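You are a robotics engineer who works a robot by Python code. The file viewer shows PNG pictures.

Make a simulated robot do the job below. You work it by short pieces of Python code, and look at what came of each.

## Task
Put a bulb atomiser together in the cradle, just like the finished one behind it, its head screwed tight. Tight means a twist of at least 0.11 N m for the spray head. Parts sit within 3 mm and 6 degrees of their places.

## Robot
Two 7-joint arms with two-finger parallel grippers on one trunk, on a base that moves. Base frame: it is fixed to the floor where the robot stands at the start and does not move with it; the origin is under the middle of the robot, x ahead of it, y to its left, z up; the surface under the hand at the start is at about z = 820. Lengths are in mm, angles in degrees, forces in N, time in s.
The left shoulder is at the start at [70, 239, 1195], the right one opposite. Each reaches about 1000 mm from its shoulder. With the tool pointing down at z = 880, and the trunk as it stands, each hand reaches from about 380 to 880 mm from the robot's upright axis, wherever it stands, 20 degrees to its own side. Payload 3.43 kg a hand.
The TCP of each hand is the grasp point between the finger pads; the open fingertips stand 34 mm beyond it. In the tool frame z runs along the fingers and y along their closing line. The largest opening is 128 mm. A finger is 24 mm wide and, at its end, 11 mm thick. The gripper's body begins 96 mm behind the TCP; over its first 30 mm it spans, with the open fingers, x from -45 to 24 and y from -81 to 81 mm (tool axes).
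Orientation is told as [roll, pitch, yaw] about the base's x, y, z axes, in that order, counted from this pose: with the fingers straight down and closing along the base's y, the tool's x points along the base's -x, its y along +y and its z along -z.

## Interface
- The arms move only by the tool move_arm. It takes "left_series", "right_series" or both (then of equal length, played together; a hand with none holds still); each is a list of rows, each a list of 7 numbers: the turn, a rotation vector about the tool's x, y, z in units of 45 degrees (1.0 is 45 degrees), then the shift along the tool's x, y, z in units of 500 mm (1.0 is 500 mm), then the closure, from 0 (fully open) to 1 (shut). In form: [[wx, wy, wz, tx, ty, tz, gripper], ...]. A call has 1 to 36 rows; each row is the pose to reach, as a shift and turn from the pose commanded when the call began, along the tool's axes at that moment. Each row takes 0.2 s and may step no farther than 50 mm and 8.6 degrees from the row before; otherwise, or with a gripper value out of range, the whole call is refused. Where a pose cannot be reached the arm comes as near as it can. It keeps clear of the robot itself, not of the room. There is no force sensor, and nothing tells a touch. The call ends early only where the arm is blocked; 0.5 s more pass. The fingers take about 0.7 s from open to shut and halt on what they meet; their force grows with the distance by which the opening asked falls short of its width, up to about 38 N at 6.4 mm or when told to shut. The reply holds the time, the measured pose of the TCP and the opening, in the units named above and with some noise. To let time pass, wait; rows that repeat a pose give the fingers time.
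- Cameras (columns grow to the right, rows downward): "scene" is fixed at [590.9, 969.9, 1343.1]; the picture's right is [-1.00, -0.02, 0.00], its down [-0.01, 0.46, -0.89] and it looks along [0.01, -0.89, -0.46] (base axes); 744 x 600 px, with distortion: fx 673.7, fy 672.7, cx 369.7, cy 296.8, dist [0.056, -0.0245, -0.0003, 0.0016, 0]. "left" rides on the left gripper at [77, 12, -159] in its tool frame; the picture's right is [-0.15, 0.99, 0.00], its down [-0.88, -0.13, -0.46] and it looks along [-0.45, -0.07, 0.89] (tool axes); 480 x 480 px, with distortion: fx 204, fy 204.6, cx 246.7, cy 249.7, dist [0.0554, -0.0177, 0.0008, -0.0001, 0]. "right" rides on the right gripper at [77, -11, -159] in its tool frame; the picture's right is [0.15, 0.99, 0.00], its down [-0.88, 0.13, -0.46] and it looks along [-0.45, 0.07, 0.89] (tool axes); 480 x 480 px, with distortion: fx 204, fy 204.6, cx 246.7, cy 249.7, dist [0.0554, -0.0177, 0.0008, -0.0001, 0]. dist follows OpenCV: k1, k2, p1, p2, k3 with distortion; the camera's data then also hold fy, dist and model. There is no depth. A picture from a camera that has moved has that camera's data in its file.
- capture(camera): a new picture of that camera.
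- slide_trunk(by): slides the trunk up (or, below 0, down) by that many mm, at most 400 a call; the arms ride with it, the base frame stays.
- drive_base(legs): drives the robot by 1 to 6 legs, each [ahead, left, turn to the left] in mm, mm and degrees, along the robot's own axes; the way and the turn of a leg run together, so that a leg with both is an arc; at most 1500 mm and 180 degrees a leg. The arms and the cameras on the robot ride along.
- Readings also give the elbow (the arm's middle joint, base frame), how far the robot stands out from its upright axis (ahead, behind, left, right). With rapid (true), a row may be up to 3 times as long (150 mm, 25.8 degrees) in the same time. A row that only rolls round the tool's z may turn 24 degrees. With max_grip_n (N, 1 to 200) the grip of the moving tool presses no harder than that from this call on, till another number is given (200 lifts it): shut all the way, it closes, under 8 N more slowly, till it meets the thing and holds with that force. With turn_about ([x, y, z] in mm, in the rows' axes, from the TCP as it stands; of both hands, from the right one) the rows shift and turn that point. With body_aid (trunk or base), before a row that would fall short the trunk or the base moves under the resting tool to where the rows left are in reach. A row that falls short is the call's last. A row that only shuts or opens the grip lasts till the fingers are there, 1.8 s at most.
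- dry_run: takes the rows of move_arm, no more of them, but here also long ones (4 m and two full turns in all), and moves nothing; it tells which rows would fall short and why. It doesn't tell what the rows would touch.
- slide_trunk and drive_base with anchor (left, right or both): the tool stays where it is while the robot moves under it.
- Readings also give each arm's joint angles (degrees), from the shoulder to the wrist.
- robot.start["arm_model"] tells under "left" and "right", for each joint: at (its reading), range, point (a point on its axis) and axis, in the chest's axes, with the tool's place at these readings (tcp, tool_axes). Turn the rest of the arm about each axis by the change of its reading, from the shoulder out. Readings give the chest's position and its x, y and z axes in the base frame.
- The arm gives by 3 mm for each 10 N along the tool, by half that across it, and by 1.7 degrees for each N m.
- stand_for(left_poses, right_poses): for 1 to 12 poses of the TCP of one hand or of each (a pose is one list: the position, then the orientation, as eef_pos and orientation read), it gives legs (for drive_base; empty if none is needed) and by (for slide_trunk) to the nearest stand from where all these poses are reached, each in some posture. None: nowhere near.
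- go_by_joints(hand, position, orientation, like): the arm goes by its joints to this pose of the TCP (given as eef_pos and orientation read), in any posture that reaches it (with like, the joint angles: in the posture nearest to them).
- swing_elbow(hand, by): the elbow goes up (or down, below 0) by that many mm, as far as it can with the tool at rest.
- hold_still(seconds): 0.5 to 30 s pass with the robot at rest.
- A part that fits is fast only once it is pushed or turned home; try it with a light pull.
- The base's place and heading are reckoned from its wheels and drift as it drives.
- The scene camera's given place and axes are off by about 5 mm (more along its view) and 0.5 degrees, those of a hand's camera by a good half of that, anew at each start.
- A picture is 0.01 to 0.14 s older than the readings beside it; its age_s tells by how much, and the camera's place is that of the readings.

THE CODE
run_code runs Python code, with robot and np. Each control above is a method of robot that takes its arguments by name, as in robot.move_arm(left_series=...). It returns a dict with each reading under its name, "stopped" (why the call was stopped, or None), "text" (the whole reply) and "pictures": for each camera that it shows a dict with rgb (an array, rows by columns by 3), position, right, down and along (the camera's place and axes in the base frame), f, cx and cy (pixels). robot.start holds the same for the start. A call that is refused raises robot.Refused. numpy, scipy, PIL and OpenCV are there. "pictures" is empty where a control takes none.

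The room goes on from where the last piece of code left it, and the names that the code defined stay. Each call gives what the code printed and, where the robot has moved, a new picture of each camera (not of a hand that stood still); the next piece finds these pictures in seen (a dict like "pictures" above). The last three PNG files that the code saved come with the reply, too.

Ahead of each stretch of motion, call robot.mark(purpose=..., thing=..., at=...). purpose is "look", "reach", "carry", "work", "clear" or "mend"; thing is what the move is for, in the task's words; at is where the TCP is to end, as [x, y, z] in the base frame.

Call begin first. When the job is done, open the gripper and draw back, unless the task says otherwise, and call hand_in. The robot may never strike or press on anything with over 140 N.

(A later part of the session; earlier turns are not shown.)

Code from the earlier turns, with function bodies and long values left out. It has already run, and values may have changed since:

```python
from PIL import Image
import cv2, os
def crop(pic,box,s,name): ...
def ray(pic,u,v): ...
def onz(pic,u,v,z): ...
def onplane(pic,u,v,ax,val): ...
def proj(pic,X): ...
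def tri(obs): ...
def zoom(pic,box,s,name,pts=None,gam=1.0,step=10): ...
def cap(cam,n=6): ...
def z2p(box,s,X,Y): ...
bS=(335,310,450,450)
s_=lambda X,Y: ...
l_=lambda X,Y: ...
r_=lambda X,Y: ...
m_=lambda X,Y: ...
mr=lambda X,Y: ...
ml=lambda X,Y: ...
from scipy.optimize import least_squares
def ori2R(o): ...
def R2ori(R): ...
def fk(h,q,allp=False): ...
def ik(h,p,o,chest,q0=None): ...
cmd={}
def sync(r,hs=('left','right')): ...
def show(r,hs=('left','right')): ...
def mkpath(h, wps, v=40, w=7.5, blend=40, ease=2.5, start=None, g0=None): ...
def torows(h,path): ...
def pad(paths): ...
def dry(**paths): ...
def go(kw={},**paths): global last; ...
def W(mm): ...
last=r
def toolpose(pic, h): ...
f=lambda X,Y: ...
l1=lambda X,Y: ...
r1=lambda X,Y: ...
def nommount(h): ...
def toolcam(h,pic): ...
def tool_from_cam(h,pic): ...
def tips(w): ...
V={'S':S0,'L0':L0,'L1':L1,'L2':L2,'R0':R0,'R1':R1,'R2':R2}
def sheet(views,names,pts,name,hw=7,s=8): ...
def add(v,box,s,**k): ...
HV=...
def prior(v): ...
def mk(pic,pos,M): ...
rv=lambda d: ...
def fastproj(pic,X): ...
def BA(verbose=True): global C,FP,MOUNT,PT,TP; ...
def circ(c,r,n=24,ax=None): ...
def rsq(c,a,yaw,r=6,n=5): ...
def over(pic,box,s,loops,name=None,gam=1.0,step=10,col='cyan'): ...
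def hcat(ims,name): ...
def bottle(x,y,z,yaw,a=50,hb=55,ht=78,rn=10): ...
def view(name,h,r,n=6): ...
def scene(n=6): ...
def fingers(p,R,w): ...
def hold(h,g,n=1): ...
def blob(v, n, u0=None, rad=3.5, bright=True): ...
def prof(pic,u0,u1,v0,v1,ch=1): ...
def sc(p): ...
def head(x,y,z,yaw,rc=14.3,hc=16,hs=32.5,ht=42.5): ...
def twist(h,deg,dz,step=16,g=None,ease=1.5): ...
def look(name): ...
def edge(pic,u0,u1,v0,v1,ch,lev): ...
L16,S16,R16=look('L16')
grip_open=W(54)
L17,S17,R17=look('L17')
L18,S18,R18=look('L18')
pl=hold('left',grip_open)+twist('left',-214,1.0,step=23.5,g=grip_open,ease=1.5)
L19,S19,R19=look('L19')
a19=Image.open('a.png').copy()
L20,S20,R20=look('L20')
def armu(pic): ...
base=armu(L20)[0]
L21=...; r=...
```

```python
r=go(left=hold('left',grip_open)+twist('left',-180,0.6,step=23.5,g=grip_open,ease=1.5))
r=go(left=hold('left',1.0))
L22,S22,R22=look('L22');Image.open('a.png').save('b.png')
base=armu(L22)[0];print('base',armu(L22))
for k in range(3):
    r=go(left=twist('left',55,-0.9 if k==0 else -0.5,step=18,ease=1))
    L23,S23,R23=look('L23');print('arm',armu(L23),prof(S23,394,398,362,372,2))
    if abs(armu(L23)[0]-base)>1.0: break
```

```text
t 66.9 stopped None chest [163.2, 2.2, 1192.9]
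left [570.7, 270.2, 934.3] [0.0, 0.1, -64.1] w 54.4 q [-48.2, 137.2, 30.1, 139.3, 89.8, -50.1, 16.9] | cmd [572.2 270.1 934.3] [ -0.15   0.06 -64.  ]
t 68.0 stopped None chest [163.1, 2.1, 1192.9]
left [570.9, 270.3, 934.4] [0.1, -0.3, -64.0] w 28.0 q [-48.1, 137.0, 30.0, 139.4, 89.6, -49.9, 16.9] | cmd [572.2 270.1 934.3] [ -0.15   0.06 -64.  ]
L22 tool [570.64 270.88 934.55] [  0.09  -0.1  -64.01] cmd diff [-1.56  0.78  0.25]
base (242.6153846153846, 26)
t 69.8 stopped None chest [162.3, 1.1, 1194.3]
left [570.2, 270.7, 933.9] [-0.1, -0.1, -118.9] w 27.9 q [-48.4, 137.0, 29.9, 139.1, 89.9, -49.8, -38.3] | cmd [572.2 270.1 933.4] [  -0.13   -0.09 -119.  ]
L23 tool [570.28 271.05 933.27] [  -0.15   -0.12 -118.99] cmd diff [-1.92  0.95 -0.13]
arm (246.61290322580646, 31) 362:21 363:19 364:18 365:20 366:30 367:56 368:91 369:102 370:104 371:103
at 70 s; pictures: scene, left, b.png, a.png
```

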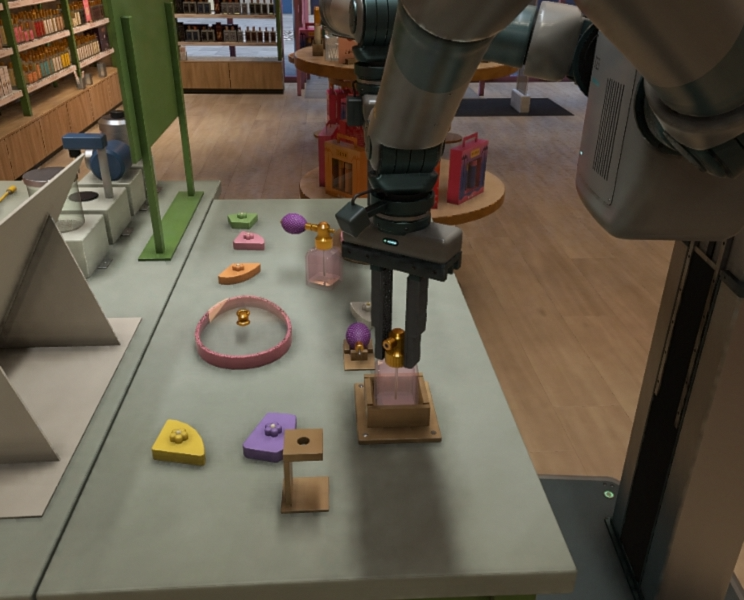

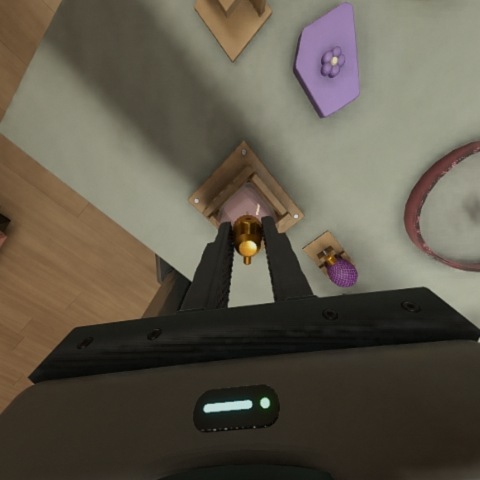

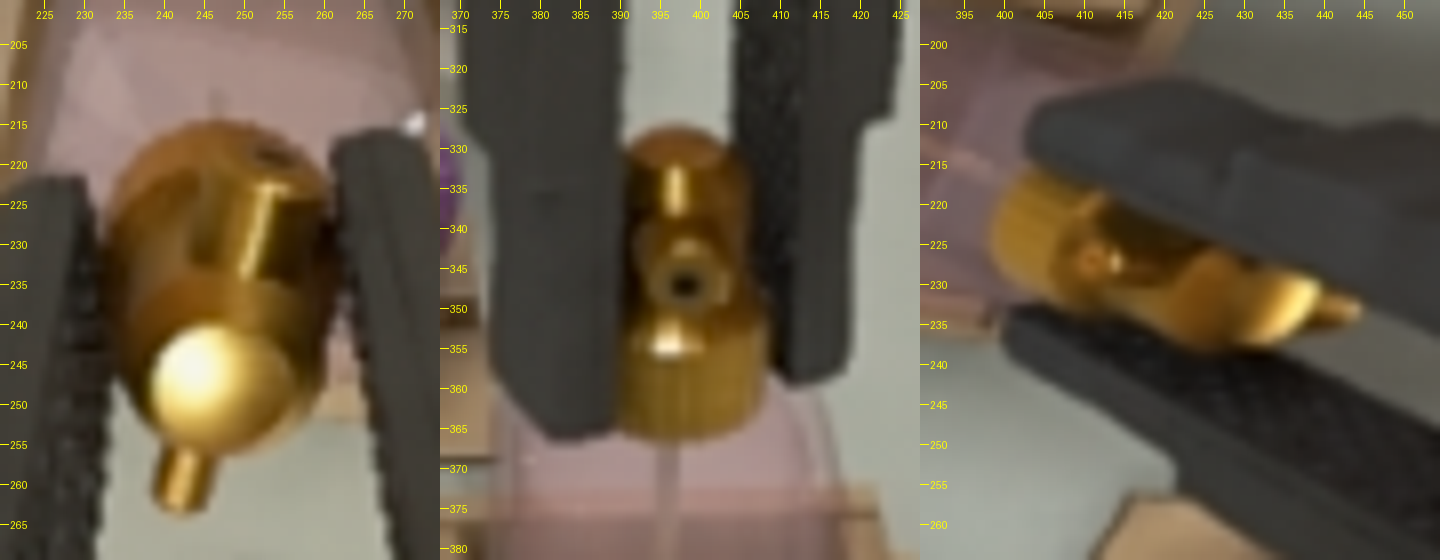

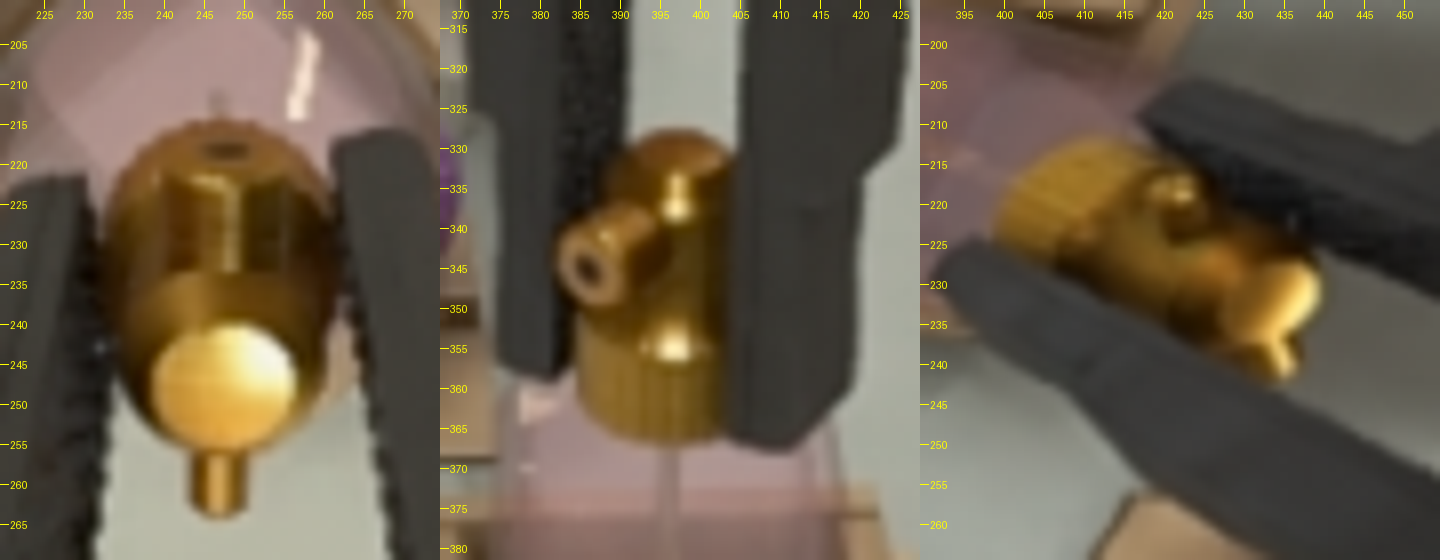

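```python
r=go(kw=dict(max_grip_n=35),left=hold('left',1.0)+twist('left',14,0,step=7,ease=1))
L24,S24,R24=look('L24');print('arm',armu(L24),prof(S24,394,398,362,372,2))
hcat([zoom(S23,(355,315,440,420),8,None),zoom(S24,(355,315,440,420),8,None)],'b.png')
hcat([zoom(L23,(185,135,310,270),5.5,None,gam=.8),zoom(L24,(185,135,310,270),5.5,None,gam=.8)],'c.png')
```

```text
t 71.1 stopped None chest [163.0, 0.8, 1194.8]
left [571.2, 270.8, 934.0] [0.0, 0.0, -132.7] w 27.9 q [-48.2, 137.4, 29.6, 139.2, 89.7, -49.6, -51.7] | cmd [572.2 270.1 933.4] [  -0.11   -0.12 -133.  ]
L24 tool [571.26 271.33 934.26] [  -0.      0.09 -132.64] cmd diff [-0.94  1.23  0.86]
arm (251.38709677419354, 31) 362:16 363:15 364:14 365:19 366:27 367:54 368:92 369:102 370:104 371:104
at 71 s; pictures: scene, left, a.png, b.png, c.png
```

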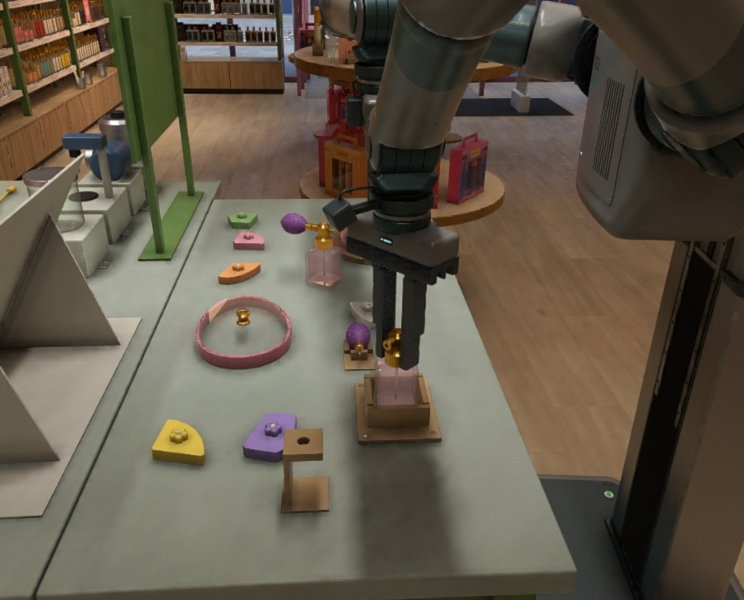

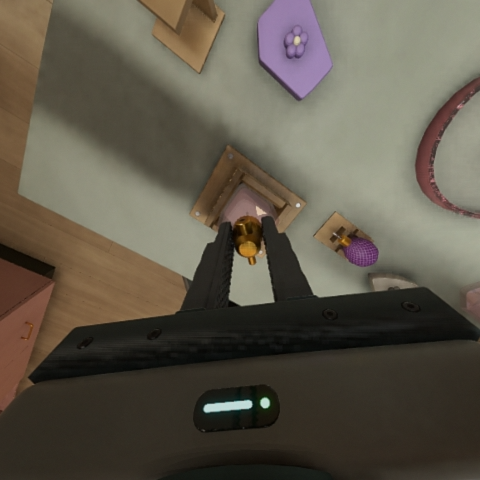

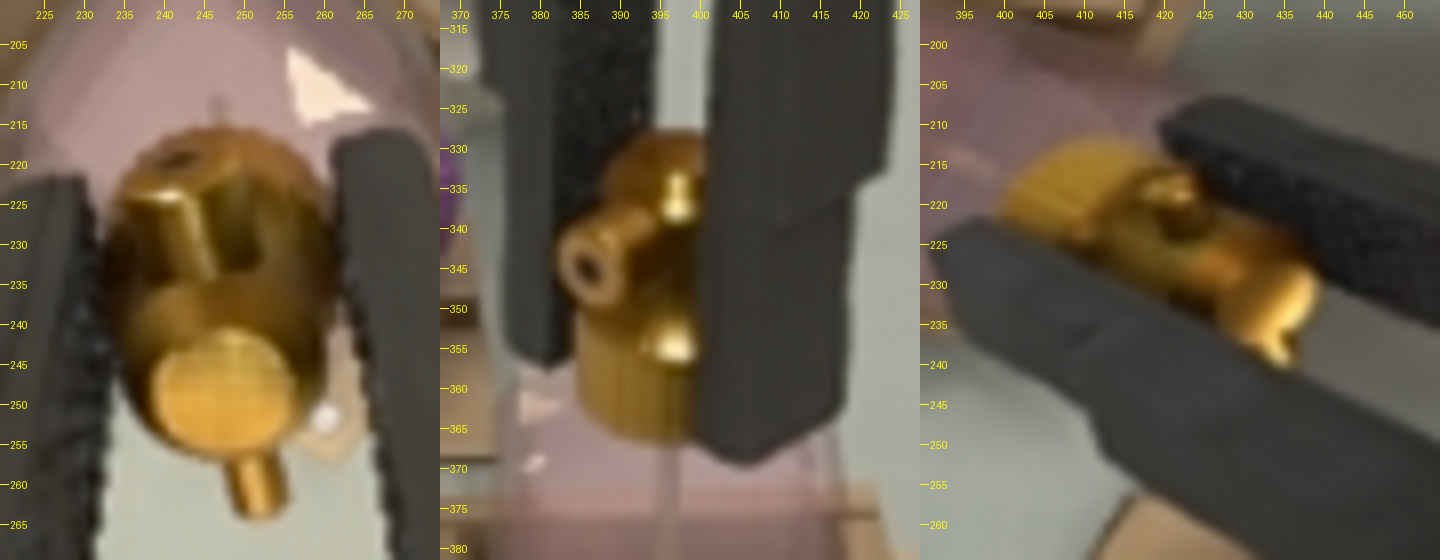

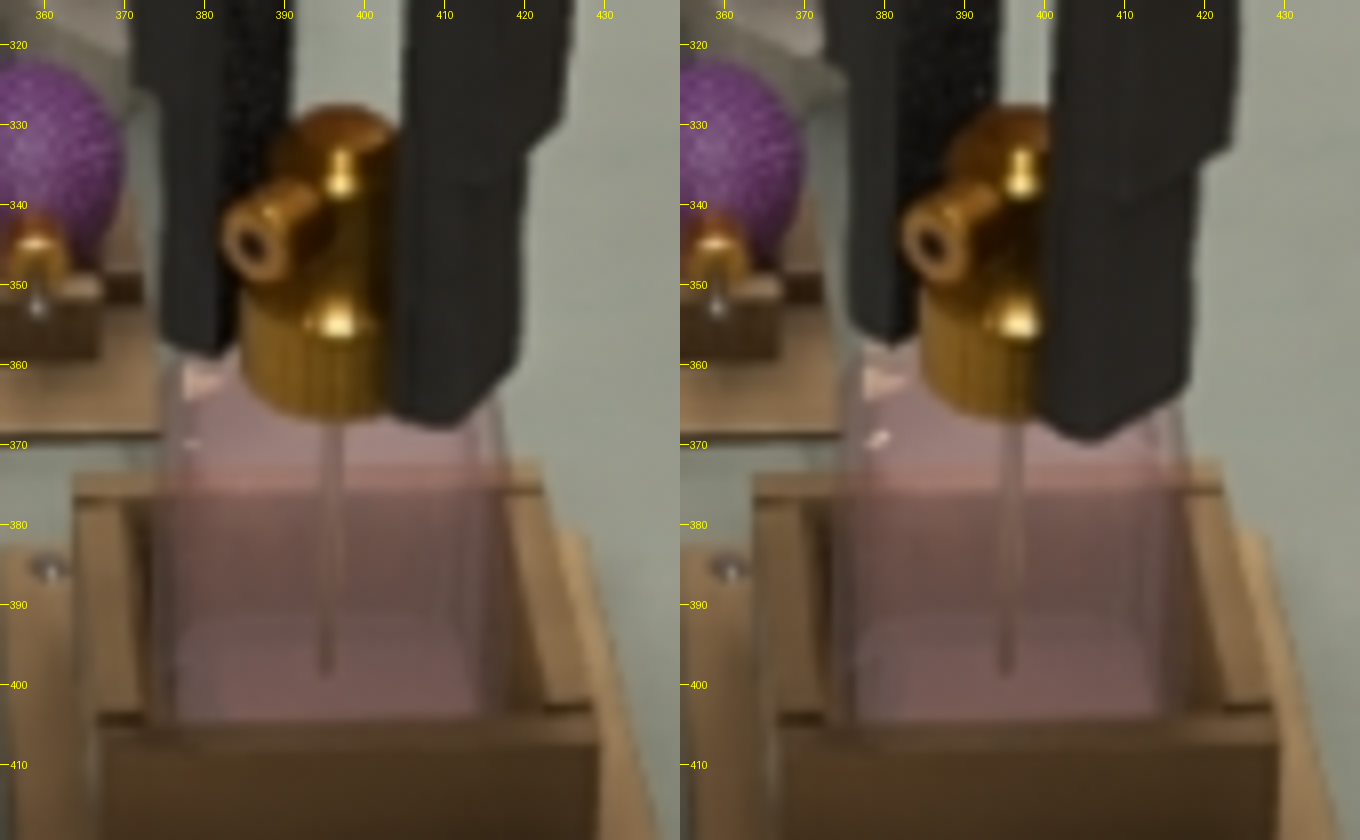

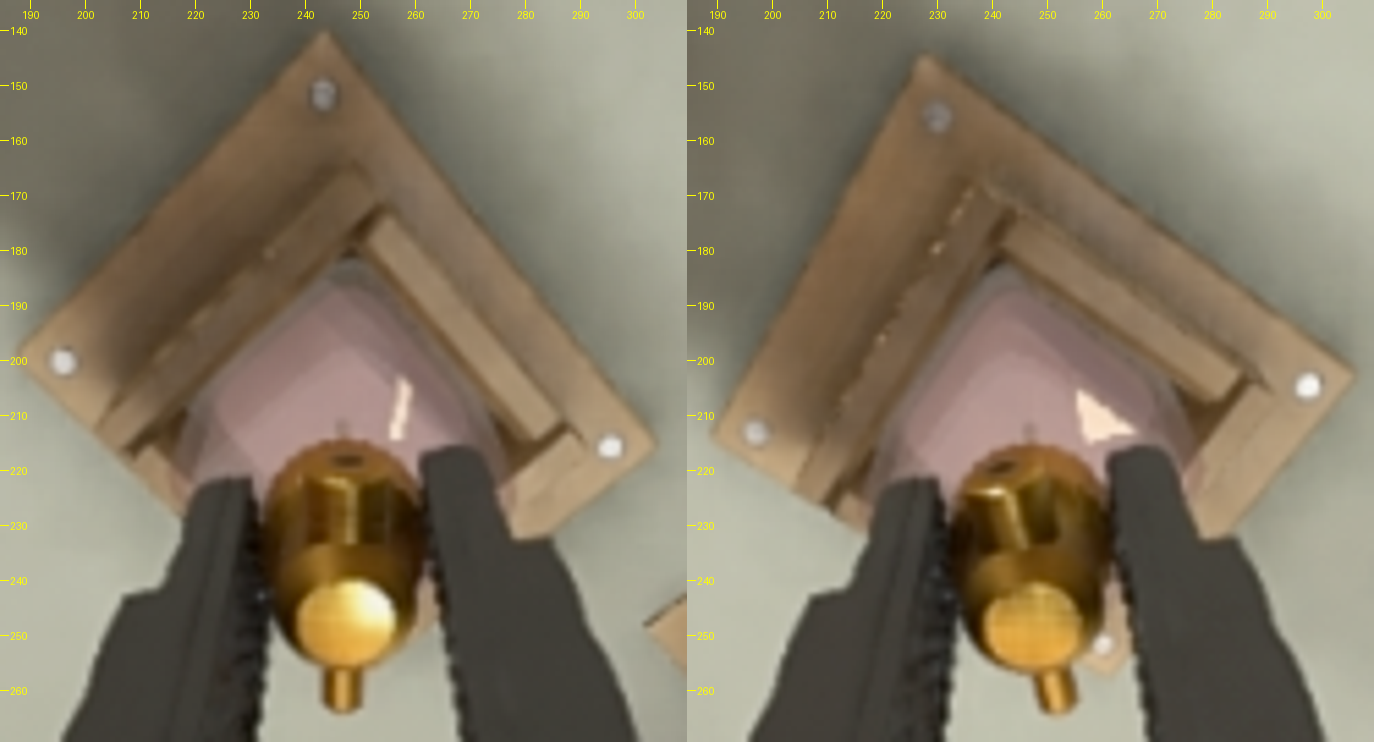

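```python
def readd(name,pic,h,ns,rad=3.5):
    # put an earlier picture into the joint calibration
    t,M=MOUNT[h];Mc=np.array([pic['right'],pic['down'],pic['along']]).T
    p,R=TP0[name];t0,M0=nommount(h)
    V[name]=mk(pic,p+R@t0,R@M0);HV[name]=(h,{h+'_eef_pos':p});C[name]=pic
    for n in ns:
        u=fastproj(pic,PT[n])[0];print(name,n,blob(name,n,rad=rad)-u)
TP0=dict(TP)
readd('L17',L17,'left',['smm','spm','pu','ye'])
readd('L21',L21,'left',['smm','spm','pu'])
readd('L23',L23,'left',['smp','spp','spm','pu'])
BA(False)
for v in('L17','L21','L23'): print(v,TP[v][0],R2ori(TP[v][1]))
zoom(C['L21'],(195,0,285,125),8,'a.png',step=5)
zoom(C['L17'],(115,20,215,150),8,'b.png',step=5)
zoom(C['R6'],(70,200,175,270),11,'c.png',step=5)
```

```text
L17 smm [-0.98  0.38]
L17 spm [-0.88  0.41]
L17 pu [-0.56 -0.3 ]
L17 ye [-0.5  -0.22]
L21 smm [-0.51  0.37]
L21 spm [-0.5  0.4]
L21 pu [-0.41 -0.29]
L23 smp [-0.45 -0.68]
L23 spp [-0.51 -1.  ]
L23 spm [-0.39 -0.4 ]
L23 pu [ 0.07 -1.14]
rms 0.507416501835752 L [-1.1  -0.18  5.14 -0.2   0.1   0.09] R [ 0.08  2.97 -3.39 -0.03 -0.03  0.31] S [ 0.4   1.25  2.35  0.49 -0.11 -0.44] odo [-1.18  0.15 -0.04] fing [ 1.84 -0.47  0.21]
L17 [572.99 270.91 939.16] [-0.08  0.   84.09]
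L21 [571.72 271.63 934.54] [  0.13   0.11 115.84]
L23 [570.35 270.68 933.11] [  -0.14   -0.14 -118.98]
at 71 s; pictures: a.png, b.png, c.png
```

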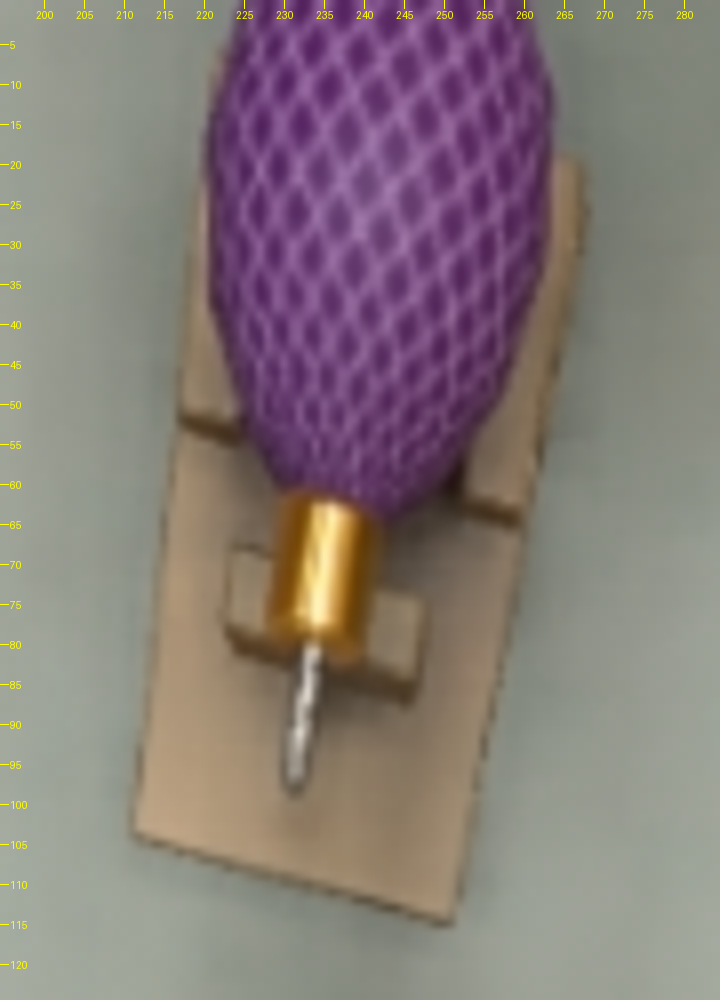

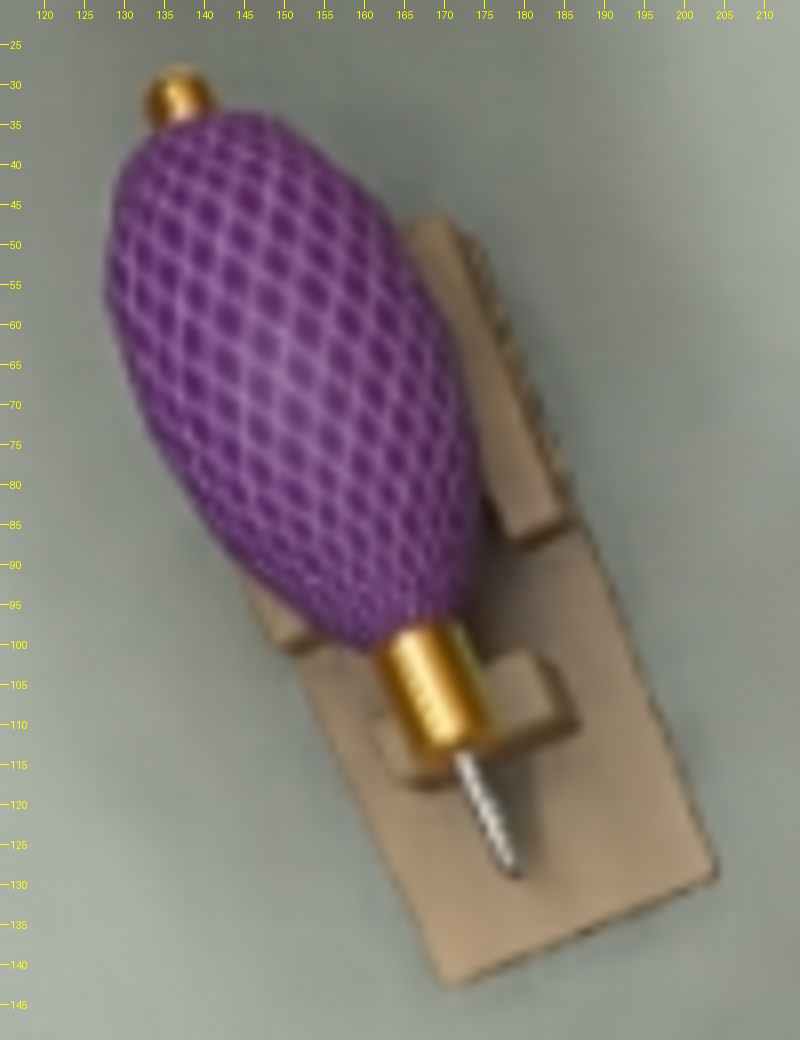

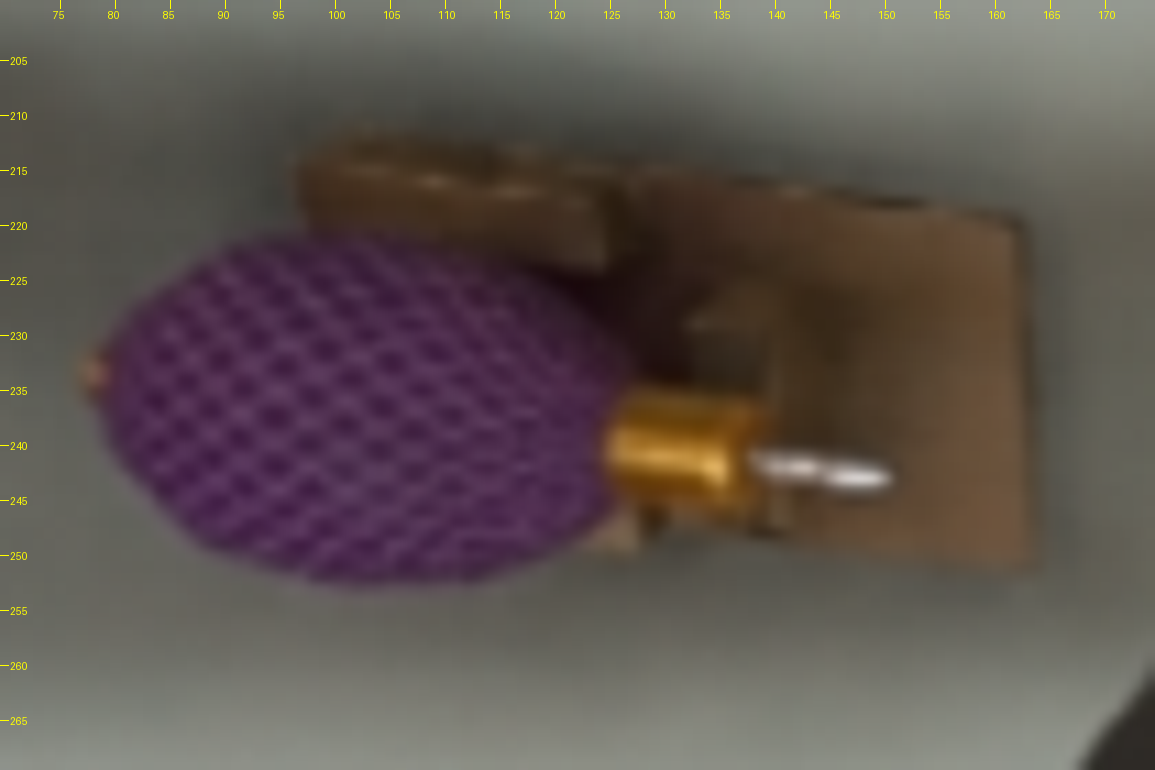

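```python
a_=lambda X,Y:(C['L21'],*z2p((195,0),8,X,Y));b_=lambda X,Y:(C['L17'],*z2p((115,20),8,X,Y));c_=lambda X,Y:(C['R6'],*z2p((70,200),11,X,Y));d_=lambda X,Y:(C['S'],*z2p(bS,8,X,Y))
print('pin tip',tri([a_(292,795),b_(515,878),c_(893,480),d_(198,350)]))
print('pin root',tri([a_(313,642),b_(462,752),c_(750,462)]))
print('tail',tri([b_(179,100),c_(100,376),(C['R1'],*z2p((210,120),4.5,709,290))]))
print('rail -x front outer',tri([a_(522,515),b_(570,517),d_(303,315)]))
print('rail -x front inner',tri([a_(463,495),b_(517,535),c_(608,268),d_(268,315)]))
print('rail +x front outer',tri([a_(180,412),b_(283,643),d_(73,319)]))
print('base corners',tri([a_(133,830),b_(449,985),d_(77,478)]),tri([a_(453,920),b_(720,872),d_(327,472),c_(1018,222)]))
def purple(pic,near,rad):
    a=pic['rgb'].astype(float);m=((a[...,0]+a[...,2])/2-a[...,1])/(a.mean(2)+15)
    m=cv2.GaussianBlur(cv2.resize(m,None,fx=4,fy=4,interpolation=cv2.INTER_CUBIC),(0,0),2)
    n,lab=cv2.connectedComponents((m>0.2).astype(np.uint8));l=lab[int(near[1]*4+1.5),int(near[0]*4+1.5)]
    cs,_=cv2.findContours((lab==l).astype(np.uint8),cv2.RETR_EXTERNAL,cv2.CHAIN_APPROX_NONE);c=max(cs,key=len)[:,0].astype(float)
    c=(c-1.5)/4;return c[(c[:,1]>1)][::6]
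def fitbulb(pics,x0,fix=None):
    rays=[]
    for pic in pics:
        c=purple(pic,fastproj(pic,x0[:3])[0],40);rays.append((pic['position'],np.array([ray(pic,*u)[1] for u in c])))
    def f(x):
        R=rv([0,0,x[3]])@rv([0,x[4],0]);S_=np.array([x[5],x[6],x[6]]);o=[]
        for p,d in rays:
            pp=((p-x[:3])@R)/S_;dd=(d@R)/S_;dd/=np.linalg.norm(dd,axis=1)[:,None]
            o.append((np.linalg.norm(np.cross(pp,dd),axis=1)-1)*x[6])
        if fix: o.append((x[5:7]-fix)*100)
        return np.concatenate(o)
    s=least_squares(f,x0,loss='cauchy',f_scale=0.4);print('bulb',s.x,np.median(np.abs(s.fun)));return s.x
bx=fitbulb([C['L21'],C['L17'],C['R6'],C['S'],C['L13'],C['R1'],C['L8'],C['L23']],np.array([622,115,842,94.6,0,24,18.]))
```

```text
pin tip (array([619.64, 168.76, 842.38]), [0.0, 0.5, 0.4, 0.2])
pin root (array([621.19, 154.25, 841.14]), [0.1, 0.3, 0.2])
tail (array([625.69,  92.88, 841.91]), [0.8, 0.8, 0.1])
rail -x front outer (array([601.6 , 133.05, 828.04]), [0.1, 0.2, 0.1])
rail -x front inner (array([608.57, 133.59, 828.18]), [0.4, 0.4, 0.6, 0.5])
rail +x front outer (array([642.83, 136.36, 828.25]), [0.3, 0.5, 0.5])
base corners (array([640.67, 176.12, 820.43]), [0.3, 0.1, 0.2]) (array([597.21, 172.57, 820.16]), [0.2, 0.3, 0.5, 0.3])
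bulb [623.83 118.87 842.47  96.13  -2.63  23.47  17.54] 0.3372255515384621
at 71 s; pictures: none, as the robot has not moved
```

```python
robot.mark(purpose='clear',thing='spray head',at=[571,270,995])
r=go(left=hold('left',W(56)))
pl=mkpath('left',[([572.2,270.1,1000],[0,0,-131],W(56)),([620,135,1000],[0,0,-90],W(60)),([624.6,118.3,925],[0,0,-85.4],W(60))],v=30,blend=32,ease=2.5)
pr=mkpath('right',[([560,-120,1050],[0,0,4.6],W(80))],v=30)
dry(left=pl,right=pr)
robot.mark(purpose='reach',thing='bulb',at=[623.8,118.9,925])
r=go(left=pl,right=pr)
L25=view('L25','left',r);R25=view('R25','right',r);S25=scene(10)
def bulb(c,yaw,pitch=0):
    R=rv([0,0,yaw])@rv([0,pitch,0]);c=np.array(c,float);d=R[:,0];t=np.linspace(0,2*np.pi,40)
    return [c+np.c_[23.5*np.cos(t),17.8*np.sin(t),0*t]@R.T,circ(c+35.5*d,5.5,ax=d),[c+50*d],[c-26*d]]
over(L25,(200,150,300,260),9,bulb([623.8,118.9,842.2],94.6),'a.png')
zoom(S25,(335,300,440,420),9,'b.png')
```

```text
t 71.9 stopped None chest [163.5, 0.5, 1194.7]
left [571.1, 270.0, 934.9] [0.0, -0.1, -133.2] w 56.2 q [-48.1, 137.4, 29.6, 139.1, 89.8, -49.5, -52.5] | cmd [572.2 270.1 933.4] [  -0.11   -0.12 -133.  ]
13 left hand would fall short: row 10, 11, 12, 13 (row 10: joint 1, 2 at its end (1 is at the shoulder); short by 5.0 mm and 0.0 degrees; the last pose is in reach with the trunk moved by -100.0 mm; with body_aid the robot looks for a place from which the rows are in reach)
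t 75.3 stopped None chest [163.0, 0.9, 1194.8]
left [619.4, 134.0, 978.3] [0.3, 0.0, -89.1] w 60.3 q [-65.9, 146.6, 64.4, 128.7, 98.4, -68.8, 0.5] | cmd [624.6 118.3 925. ] [  0.    0.  -85.4]
right [558.4, -121.6, 1051.2] [0.1, 0.1, 4.8] w 79.8 q [99.8, 34.4, -82.7, 135.7, -75.4, 93.0, -82.9] | cmd [ 560. -120. 1050.] [0.  0.  4.6]
L25 tool [618.97 134.21 978.55] [  0.29   0.14 -89.06] cmd diff [-5.63 15.91 53.55]
R25 tool [ 558.15 -120.52 1049.24] [ 0.11 -0.13  4.78] cmd diff [-1.85 -0.52 -0.76]
at 75 s; pictures: scene, right, left, a.png, b.png
```

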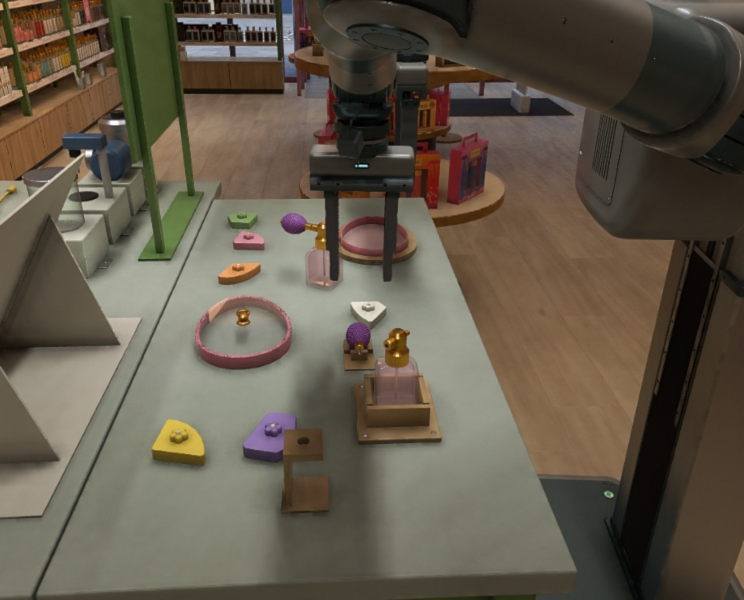

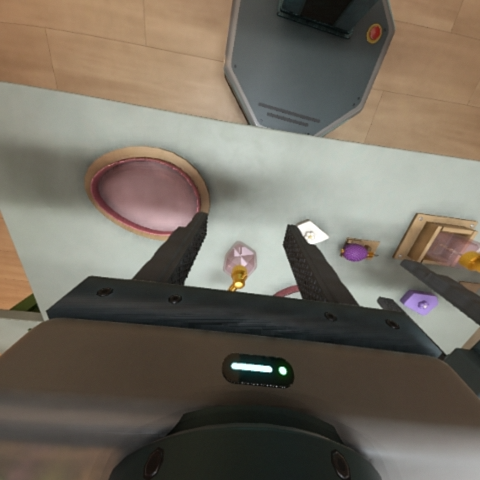

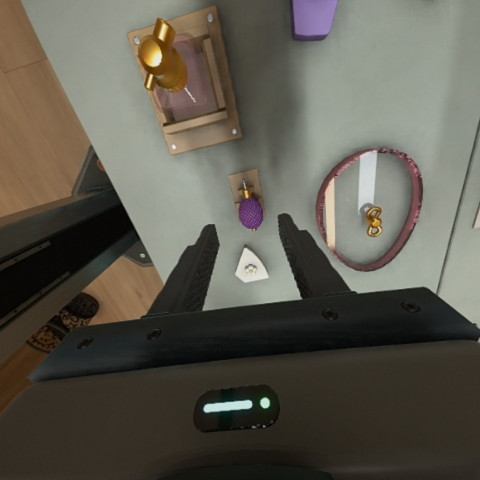

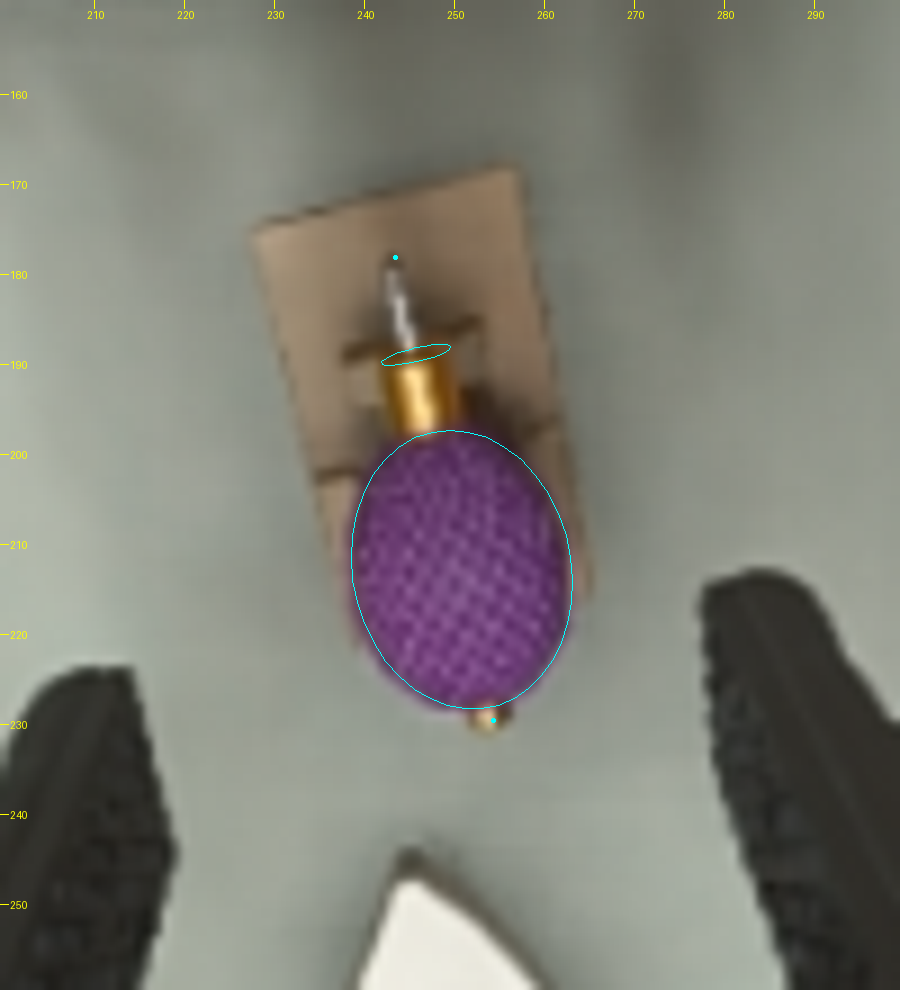

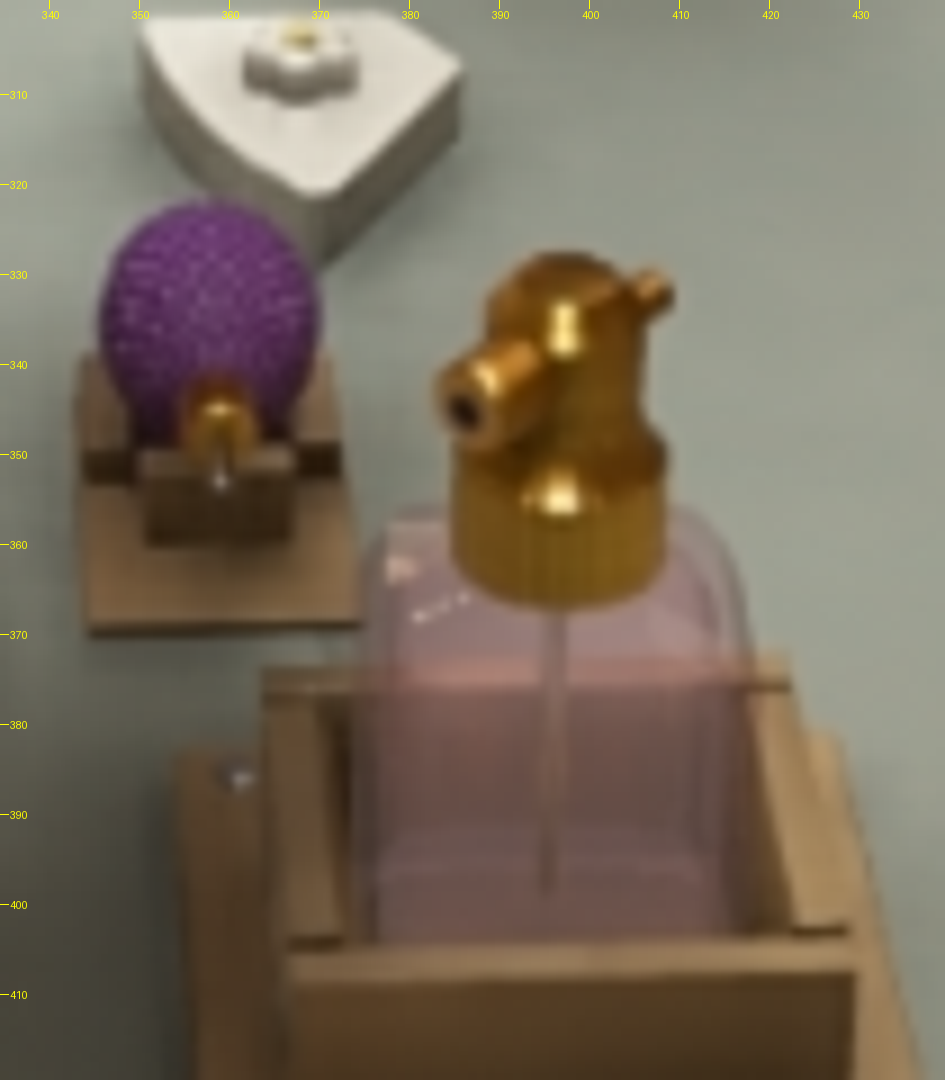

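```python
print(last['text'])
q0=np.array(last['left_joint angles'])
for dz in (-100,-130,-160,-200):
    ch=[163,1,1195+dz];q=q0;print(dz)
    for p,o in [([619,134,978],[0,0,-89]),([624,119,925],[0,0,-85]),([624,119,866],[0,0,-85]),([640,150,980],[0,0,-60]),([660,330,980],[0,0,30]),([620,336,953],[0,0,53]),([604,315,953],[0,0,53]),([604,315,1050],[0,0,53])]:
        q,e=ik('left',p,o,ch,q);print('  ',p,q.round(0),round(e,1))
    print('   right',ik('right',[558,-121,1050],[0,0,4.8],ch,last['right_joint angles']))
```

```text
clock: 75.3
left_eef_pos: [619.4, 134.0, 978.3]
left_orientation: [0.3, 0.0, -89.1]
left_width: 60.3
left_joint angles: [-65.9, 146.6, 64.4, 128.7, 98.4, -68.8, 0.5]
left_elbow: [577.3, 451.1, 1334.4]
left hand out of reach, approached as far as the arm can: row 10 (row 10: joint 1, 2 at its end (1 is at the shoulder); short by 7.0 mm and 1.0 degrees)
right_eef_pos: [558.4, -121.6, 1051.2]
right_orientation: [0.1, 0.1, 4.8]
right_width: 79.8
right_joint angles: [99.8, 34.4, -82.7, 135.7, -75.4, 93.0, -82.9]
right_elbow: [592.2, -454.9, 1266.9]
left joints allow a turn about the tool's z of: [170.0, -170.0]
right joints allow a turn about the tool's z of: [290.0, -90.0]
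trunk travel left (down, up): [-675.0, 265.0]
robot x, y, heading: [158.4, 0.7, -0.2]
stands out: [525.0, 299.0, 531.0, 525.0]
chest position: [163.0, 0.9, 1194.8]
chest axes: [[1.0, -0.0052, -0.004], [0.0052, 1.0, -0.0001], [0.004, 0.0001, 1.0]]
-100
   [619, 134, 978] [-60. 145.  73. 125. 111. -77.  -6.] 0.0
   [624, 119, 925] [-64. 145.  70. 127. 105. -72.   1.] 15.1
   [624, 119, 866] [-64. 145.  60. 129.  98. -63.   1.] 30.4
   [640, 150, 980] [-55. 145.  65. 122. 114. -73.  17.] 0.0
   [660, 330, 980] [-43. 127.  47. 118. 113. -76.  81.] 0.0
   [620, 336, 953] [-40. 123.  42. 126. 109. -74. 108.] 0.0
   [604, 315, 953] [-40. 125.  43. 130. 109. -72. 113.] 0.0
   [604, 315, 1050] [-31. 126.  48. 123. 121. -82. 108.] 0.0
   right (array([108.57,  33.96, -76.36, 128.74, -62.47,  98.28, -86.1 ]), np.float64(0.0004561586655050297))
-130
   [619, 134, 978] [-57. 145.  74. 123. 115. -79.  -7.] 0.0
   [624, 119, 925] [-64. 145.  75. 125. 108. -77.   0.] 10.0
   [624, 119, 866] [-64. 145.  65. 128. 102. -68.   1.] 21.7
   [640, 150, 980] [-53. 145.  67. 120. 117. -77.  15.] 0.0
   [660, 330, 980] [-40. 127.  48. 116. 115. -80.  80.] 0.0
   [620, 336, 953] [-37. 123.  43. 125. 113. -76. 107.] 0.0
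   [604, 315, 953] [-37. 125.  44. 128. 113. -75. 111.] 0.0
   [604, 315, 1050] [-29. 127.  49. 121. 124. -85. 106.] 0.0
   right (array([111.11,  33.55, -74.66, 126.  , -59.19, 100.3 , -87.06]), np.float64(0.0005777795785971199))
-160
   [619, 134, 978] [-54. 145.  75. 121. 119. -82.  -9.] 0.0
   [624, 119, 925] [-64. 145.  79. 123. 110. -82.   0.] 6.8
   [624, 119, 866] [-64. 145.  70. 126. 105. -72.   1.] 14.9
   [640, 150, 980] [-53. 144.  72. 118. 119. -81.  15.] 0.0
   [660, 330, 980] [-41. 126.  54. 114. 117. -85.  80.] 0.0
   [620, 336, 953] [-37. 122.  49. 123. 115. -82. 107.] 0.0
   [604, 315, 953] [-37. 124.  50. 126. 116. -80. 111.] 0.0
   [604, 315, 1050] [-30. 126.  54. 118. 126. -90. 106.] 0.0
   right (array([113.55,  33.  , -73.12, 122.93, -56.26, 102.49, -88.03]), np.float64(0.0006974011212978542))
-200
   [619, 134, 978] [-53. 145.  79. 118. 122. -87. -10.] 0.0
   [624, 119, 925] [-64. 145.  86. 121. 114. -88.  -0.] 5.5
   [624, 119, 866] [-64. 145.  76. 124. 109. -79.   0.] 8.6
   [640, 150, 980] [-53. 144.  78. 115. 121. -88.  14.] 0.0
   [660, 330, 980] [-42. 126.  60. 111. 119. -91.  80.] 0.0
   [620, 336, 953] [-38. 122.  56. 120. 118. -89. 106.] 0.0
   [604, 315, 953] [-37. 123.  57. 123. 119. -87. 110.] 0.0
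   [604, 315, 1050] [-31. 127.  61. 113. 128. -97. 106.] 0.0
   right (array([116.69,  32.08, -71.34, 118.37, -52.89, 105.66, -89.35]), np.float64(0.0008605353080247313))
at 75 s; pictures: none, as the robot has not moved
```

```python
def oriT(yaw,tilt): return R2ori(ori2R([0,0,yaw])@rv([0,tilt,0]))
print('tool z for tilt -15:',ori2R(oriT(-85.4,-15))[:,2])
for dz in (0,-60,-100):
  ch=[163,1,1195+dz]
  for tilt in (-10,-15,-20,-25):
    R=ori2R(oriT(-85.4,tilt));p=np.array([623.8,118.9,842.2])-R[:,2]*20
    q,e=ik('left',p,R2ori(R),ch,q0);q2,e2=ik('left',p+[0,0,60],R2ori(R),ch,q0)
    R=ori2R(oriT(53,tilt));p=np.array([604.5,315.5,929.2])-R[:,2]*20
    q3,e3=ik('left',p,R2ori(R),ch,[-40,125,40,130,105,-60,110])
    print(dz,tilt,q.round(0),round(e,1),round(e2,1),'| insert',q3.round(0),round(e3,1))
ch=[163,1,1195];q=np.array(last['right_joint angles'])
for p,o in [([624,119,866],[0,0,-85]),([640,330,960],[0,0,40]),([620,336,953],[0,0,53]),([604,315,953],[0,0,53])]:
    q,e=ik('right',p,o,ch,q);print('right',p,q.round(0),round(e,1))
```

```text
tool z for tilt -15: [ 0.02 -0.26 -0.97]
0 -10 [-64. 145.  40. 130.  84. -37.   3.] 47.7 16.6 | insert [-51. 132.  36. 137.  83. -63. 133.] 0.0
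0 -15 [-64. 145.  38. 130.  83. -31.   3.] 36.3 3.1 | insert [-53. 134.  37. 140.  78. -67. 140.] 0.0
0 -20 [-64. 145.  35. 129.  81. -25.   3.] 26.6 0.0 | insert [-55. 137.  38. 142.  74. -71. 147.] 0.0
0 -25 [-64. 145.  32. 129.  79. -18.   3.] 18.9 0.0 | insert [-63. 135.  48. 142.  71. -83. 149.] 8.0
-60 -10 [-64. 145.  50. 130.  92. -46.   1.] 16.6 0.0 | insert [-41. 132.  36. 137.  94. -65. 127.] 0.0
-60 -15 [-64. 145.  47. 129.  91. -41.   1.] 3.1 0.0 | insert [-42. 135.  37. 139.  89. -67. 134.] 0.0
-60 -20 [-64. 143.  46. 130.  90. -36.  -1.] 0.0 0.0 | insert [-44. 137.  38. 142.  85. -70. 140.] 0.0
-60 -25 [-64. 140.  44. 130.  90. -30.  -5.] 0.0 0.0 | insert [-52. 135.  48. 142.  82. -82. 144.] 8.6
-100 -10 [-64. 145.  57. 129.  97. -53.   0.] 0.2 0.0 | insert [-36. 132.  37. 135. 101. -68. 123.] 0.0
-100 -15 [-64. 142.  55. 130.  96. -49.  -2.] 0.0 0.0 | insert [-36. 135.  37. 138.  96. -69. 129.] 0.0
-100 -20 [-64. 139.  54. 130.  96. -44.  -4.] 0.0 0.0 | insert [-37. 137.  38. 140.  92. -70. 135.] 0.0
-100 -25 [-64. 136.  52. 131.  96. -39.  -8.] 0.0 0.0 | insert [-42. 137.  44. 142.  88. -78. 140.] 4.0
right [624, 119, 866] [  80.    1.  -93.  101. -101.   88.    5.] 0.0
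right [640, 330, 960] [  90.  -21.  -90.   71.  -91.   86. -128.] 37.7
right [620, 336, 953] [  89.  -21.  -90.   74.  -92.   85. -138.] 41.9
right [604, 315, 953] [  89.  -21.  -90.   77.  -91.   87. -135.] 25.5
at 75 s; pictures: none, as the robot has not moved
```

```python
for n,u in (('spm',None),('smm',None),('wh',None)):
    pass
for n in('spm','smm'): print(blob('L25',n,rad=4)-fastproj(C['L25'],PT[n])[0])
robot.mark(purpose='reach',thing='bulb',at=[619,134,978])
r=robot.slide_trunk(by=-150,anchor='both');last=r;print(r['text'])
sync(r)
L26=view('L26','left',r);R26=view('R26','right',r)
for n in('spm','smm'): print(blob('L26',n,rad=4)-fastproj(C['L26'],PT[n])[0])
BA(False)
for v in('L25','L26'): print(v,TP[v][0],R2ori(TP[v][1]))
cmd['left']=TP['L26']
Rg=ori2R(oriT(-85.4,-10));BC=np.array([623.8,118.9,842.2]);pg=BC-Rg[:,2]*25
print(pg)
dry(left=mkpath('left',[(pg-Rg[:,2]*55,Rg,W(56)),(pg,Rg,W(52))],v=22,blend=20))
```

```text
[-0.71  0.07]
[-0.84 -0.  ]
clock: 78.0
left_eef_pos: [619.3, 134.5, 979.5]
left_orientation: [0.3, 0.0, -89.1]
left_width: 60.3
left_joint angles: [-53.4, 144.8, 74.0, 122.4, 118.0, -80.2, -8.2]
left_elbow: [533.1, 457.7, 1258.9]
right_eef_pos: [558.8, -121.0, 1052.0]
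right_orientation: [0.1, 0.0, 4.9]
right_width: 79.8
right_joint angles: [113.9, 33.1, -74.3, 124.3, -57.0, 100.9, -87.9]
right_elbow: [567.8, -447.8, 1207.3]
trunk travel left (down, up): [-525.0, 415.0]
robot x, y, heading: [158.4, 0.7, -0.2]
stands out: [525.0, 299.0, 537.0, 523.0]
chest position: [162.0, 0.7, 1046.0]
chest axes: [[1.0, -0.0052, -0.0037], [0.0052, 1.0, -0.0001], [0.0037, 0.0, 1.0]]
L26 tool [620.1  134.85 979.51] [  0.29   0.17 -89.08] cmd diff [0.8  0.35 0.01]
R26 tool [ 558.65 -120.83 1050.76] [ 0.02 -0.09  4.75] cmd diff [-0.15  0.17 -1.24]
[ 0.09 -0.8 ]
[-0.17 -0.84]
rms 0.4990441854965061 L [-1.1  -0.21  5.26 -0.21  0.11  0.11] R [ 0.06  3.03 -3.29 -0.01 -0.02  0.32] S [ 0.38  1.25  2.44  0.48 -0.11 -0.44] odo [-1.2   0.17 -0.04] fing [ 1.77 -0.48  0.2 ]
L25 [619.5  134.28 978.46] [  0.33   0.14 -89.07]
L26 [619.93 134.37 979.5 ] [  0.28   0.14 -89.06]
[623.45 123.23 866.82]
8 every row is in reach
at 78 s; pictures: scene
```

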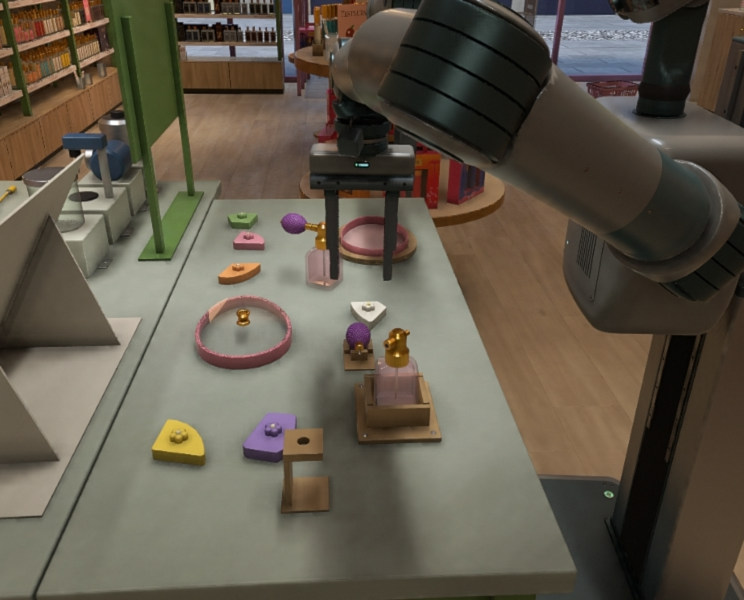

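```python
pl=mkpath('left',[(pg-Rg[:,2]*32,Rg,W(56))],v=22)
robot.mark(purpose='reach',thing='bulb',at=[float(x) for x in pg])
r=go(left=pl)
L27=view('L27','left',r);S27=scene()
print(R2ori(Rg))
for n in('spm',): print(blob('L27',n,rad=4.5)-fastproj(C['L27'],PT[n])[0])
p,R=TP['L27']
hcat([over(L27,(200,150,300,270),6,bulb(BC,94.6)+fingers(p,R,57.8)),over(S27,(320,290,400,380),8,bulb(BC,94.6)+fingers(p,R,57.8))],'a.png')
```

```text
t 80.0 stopped None chest [162.1, 0.7, 1045.4]
left [622.7, 128.5, 898.4] [0.0, -10.0, -85.3] w 56.2 q [-57.6, 140.8, 65.3, 128.1, 108.8, -63.0, -4.4] | cmd [623.01 128.77 898.33] [  0.  -10.  -85.4]
L27 tool [622.27 129.49 899.07] [ -0.1   -9.83 -85.21] cmd diff [-0.73  0.73  0.74]
[  0.  -10.  -85.4]
[-1.02 -0.22]
at 80 s; pictures: scene, left, a.png
```

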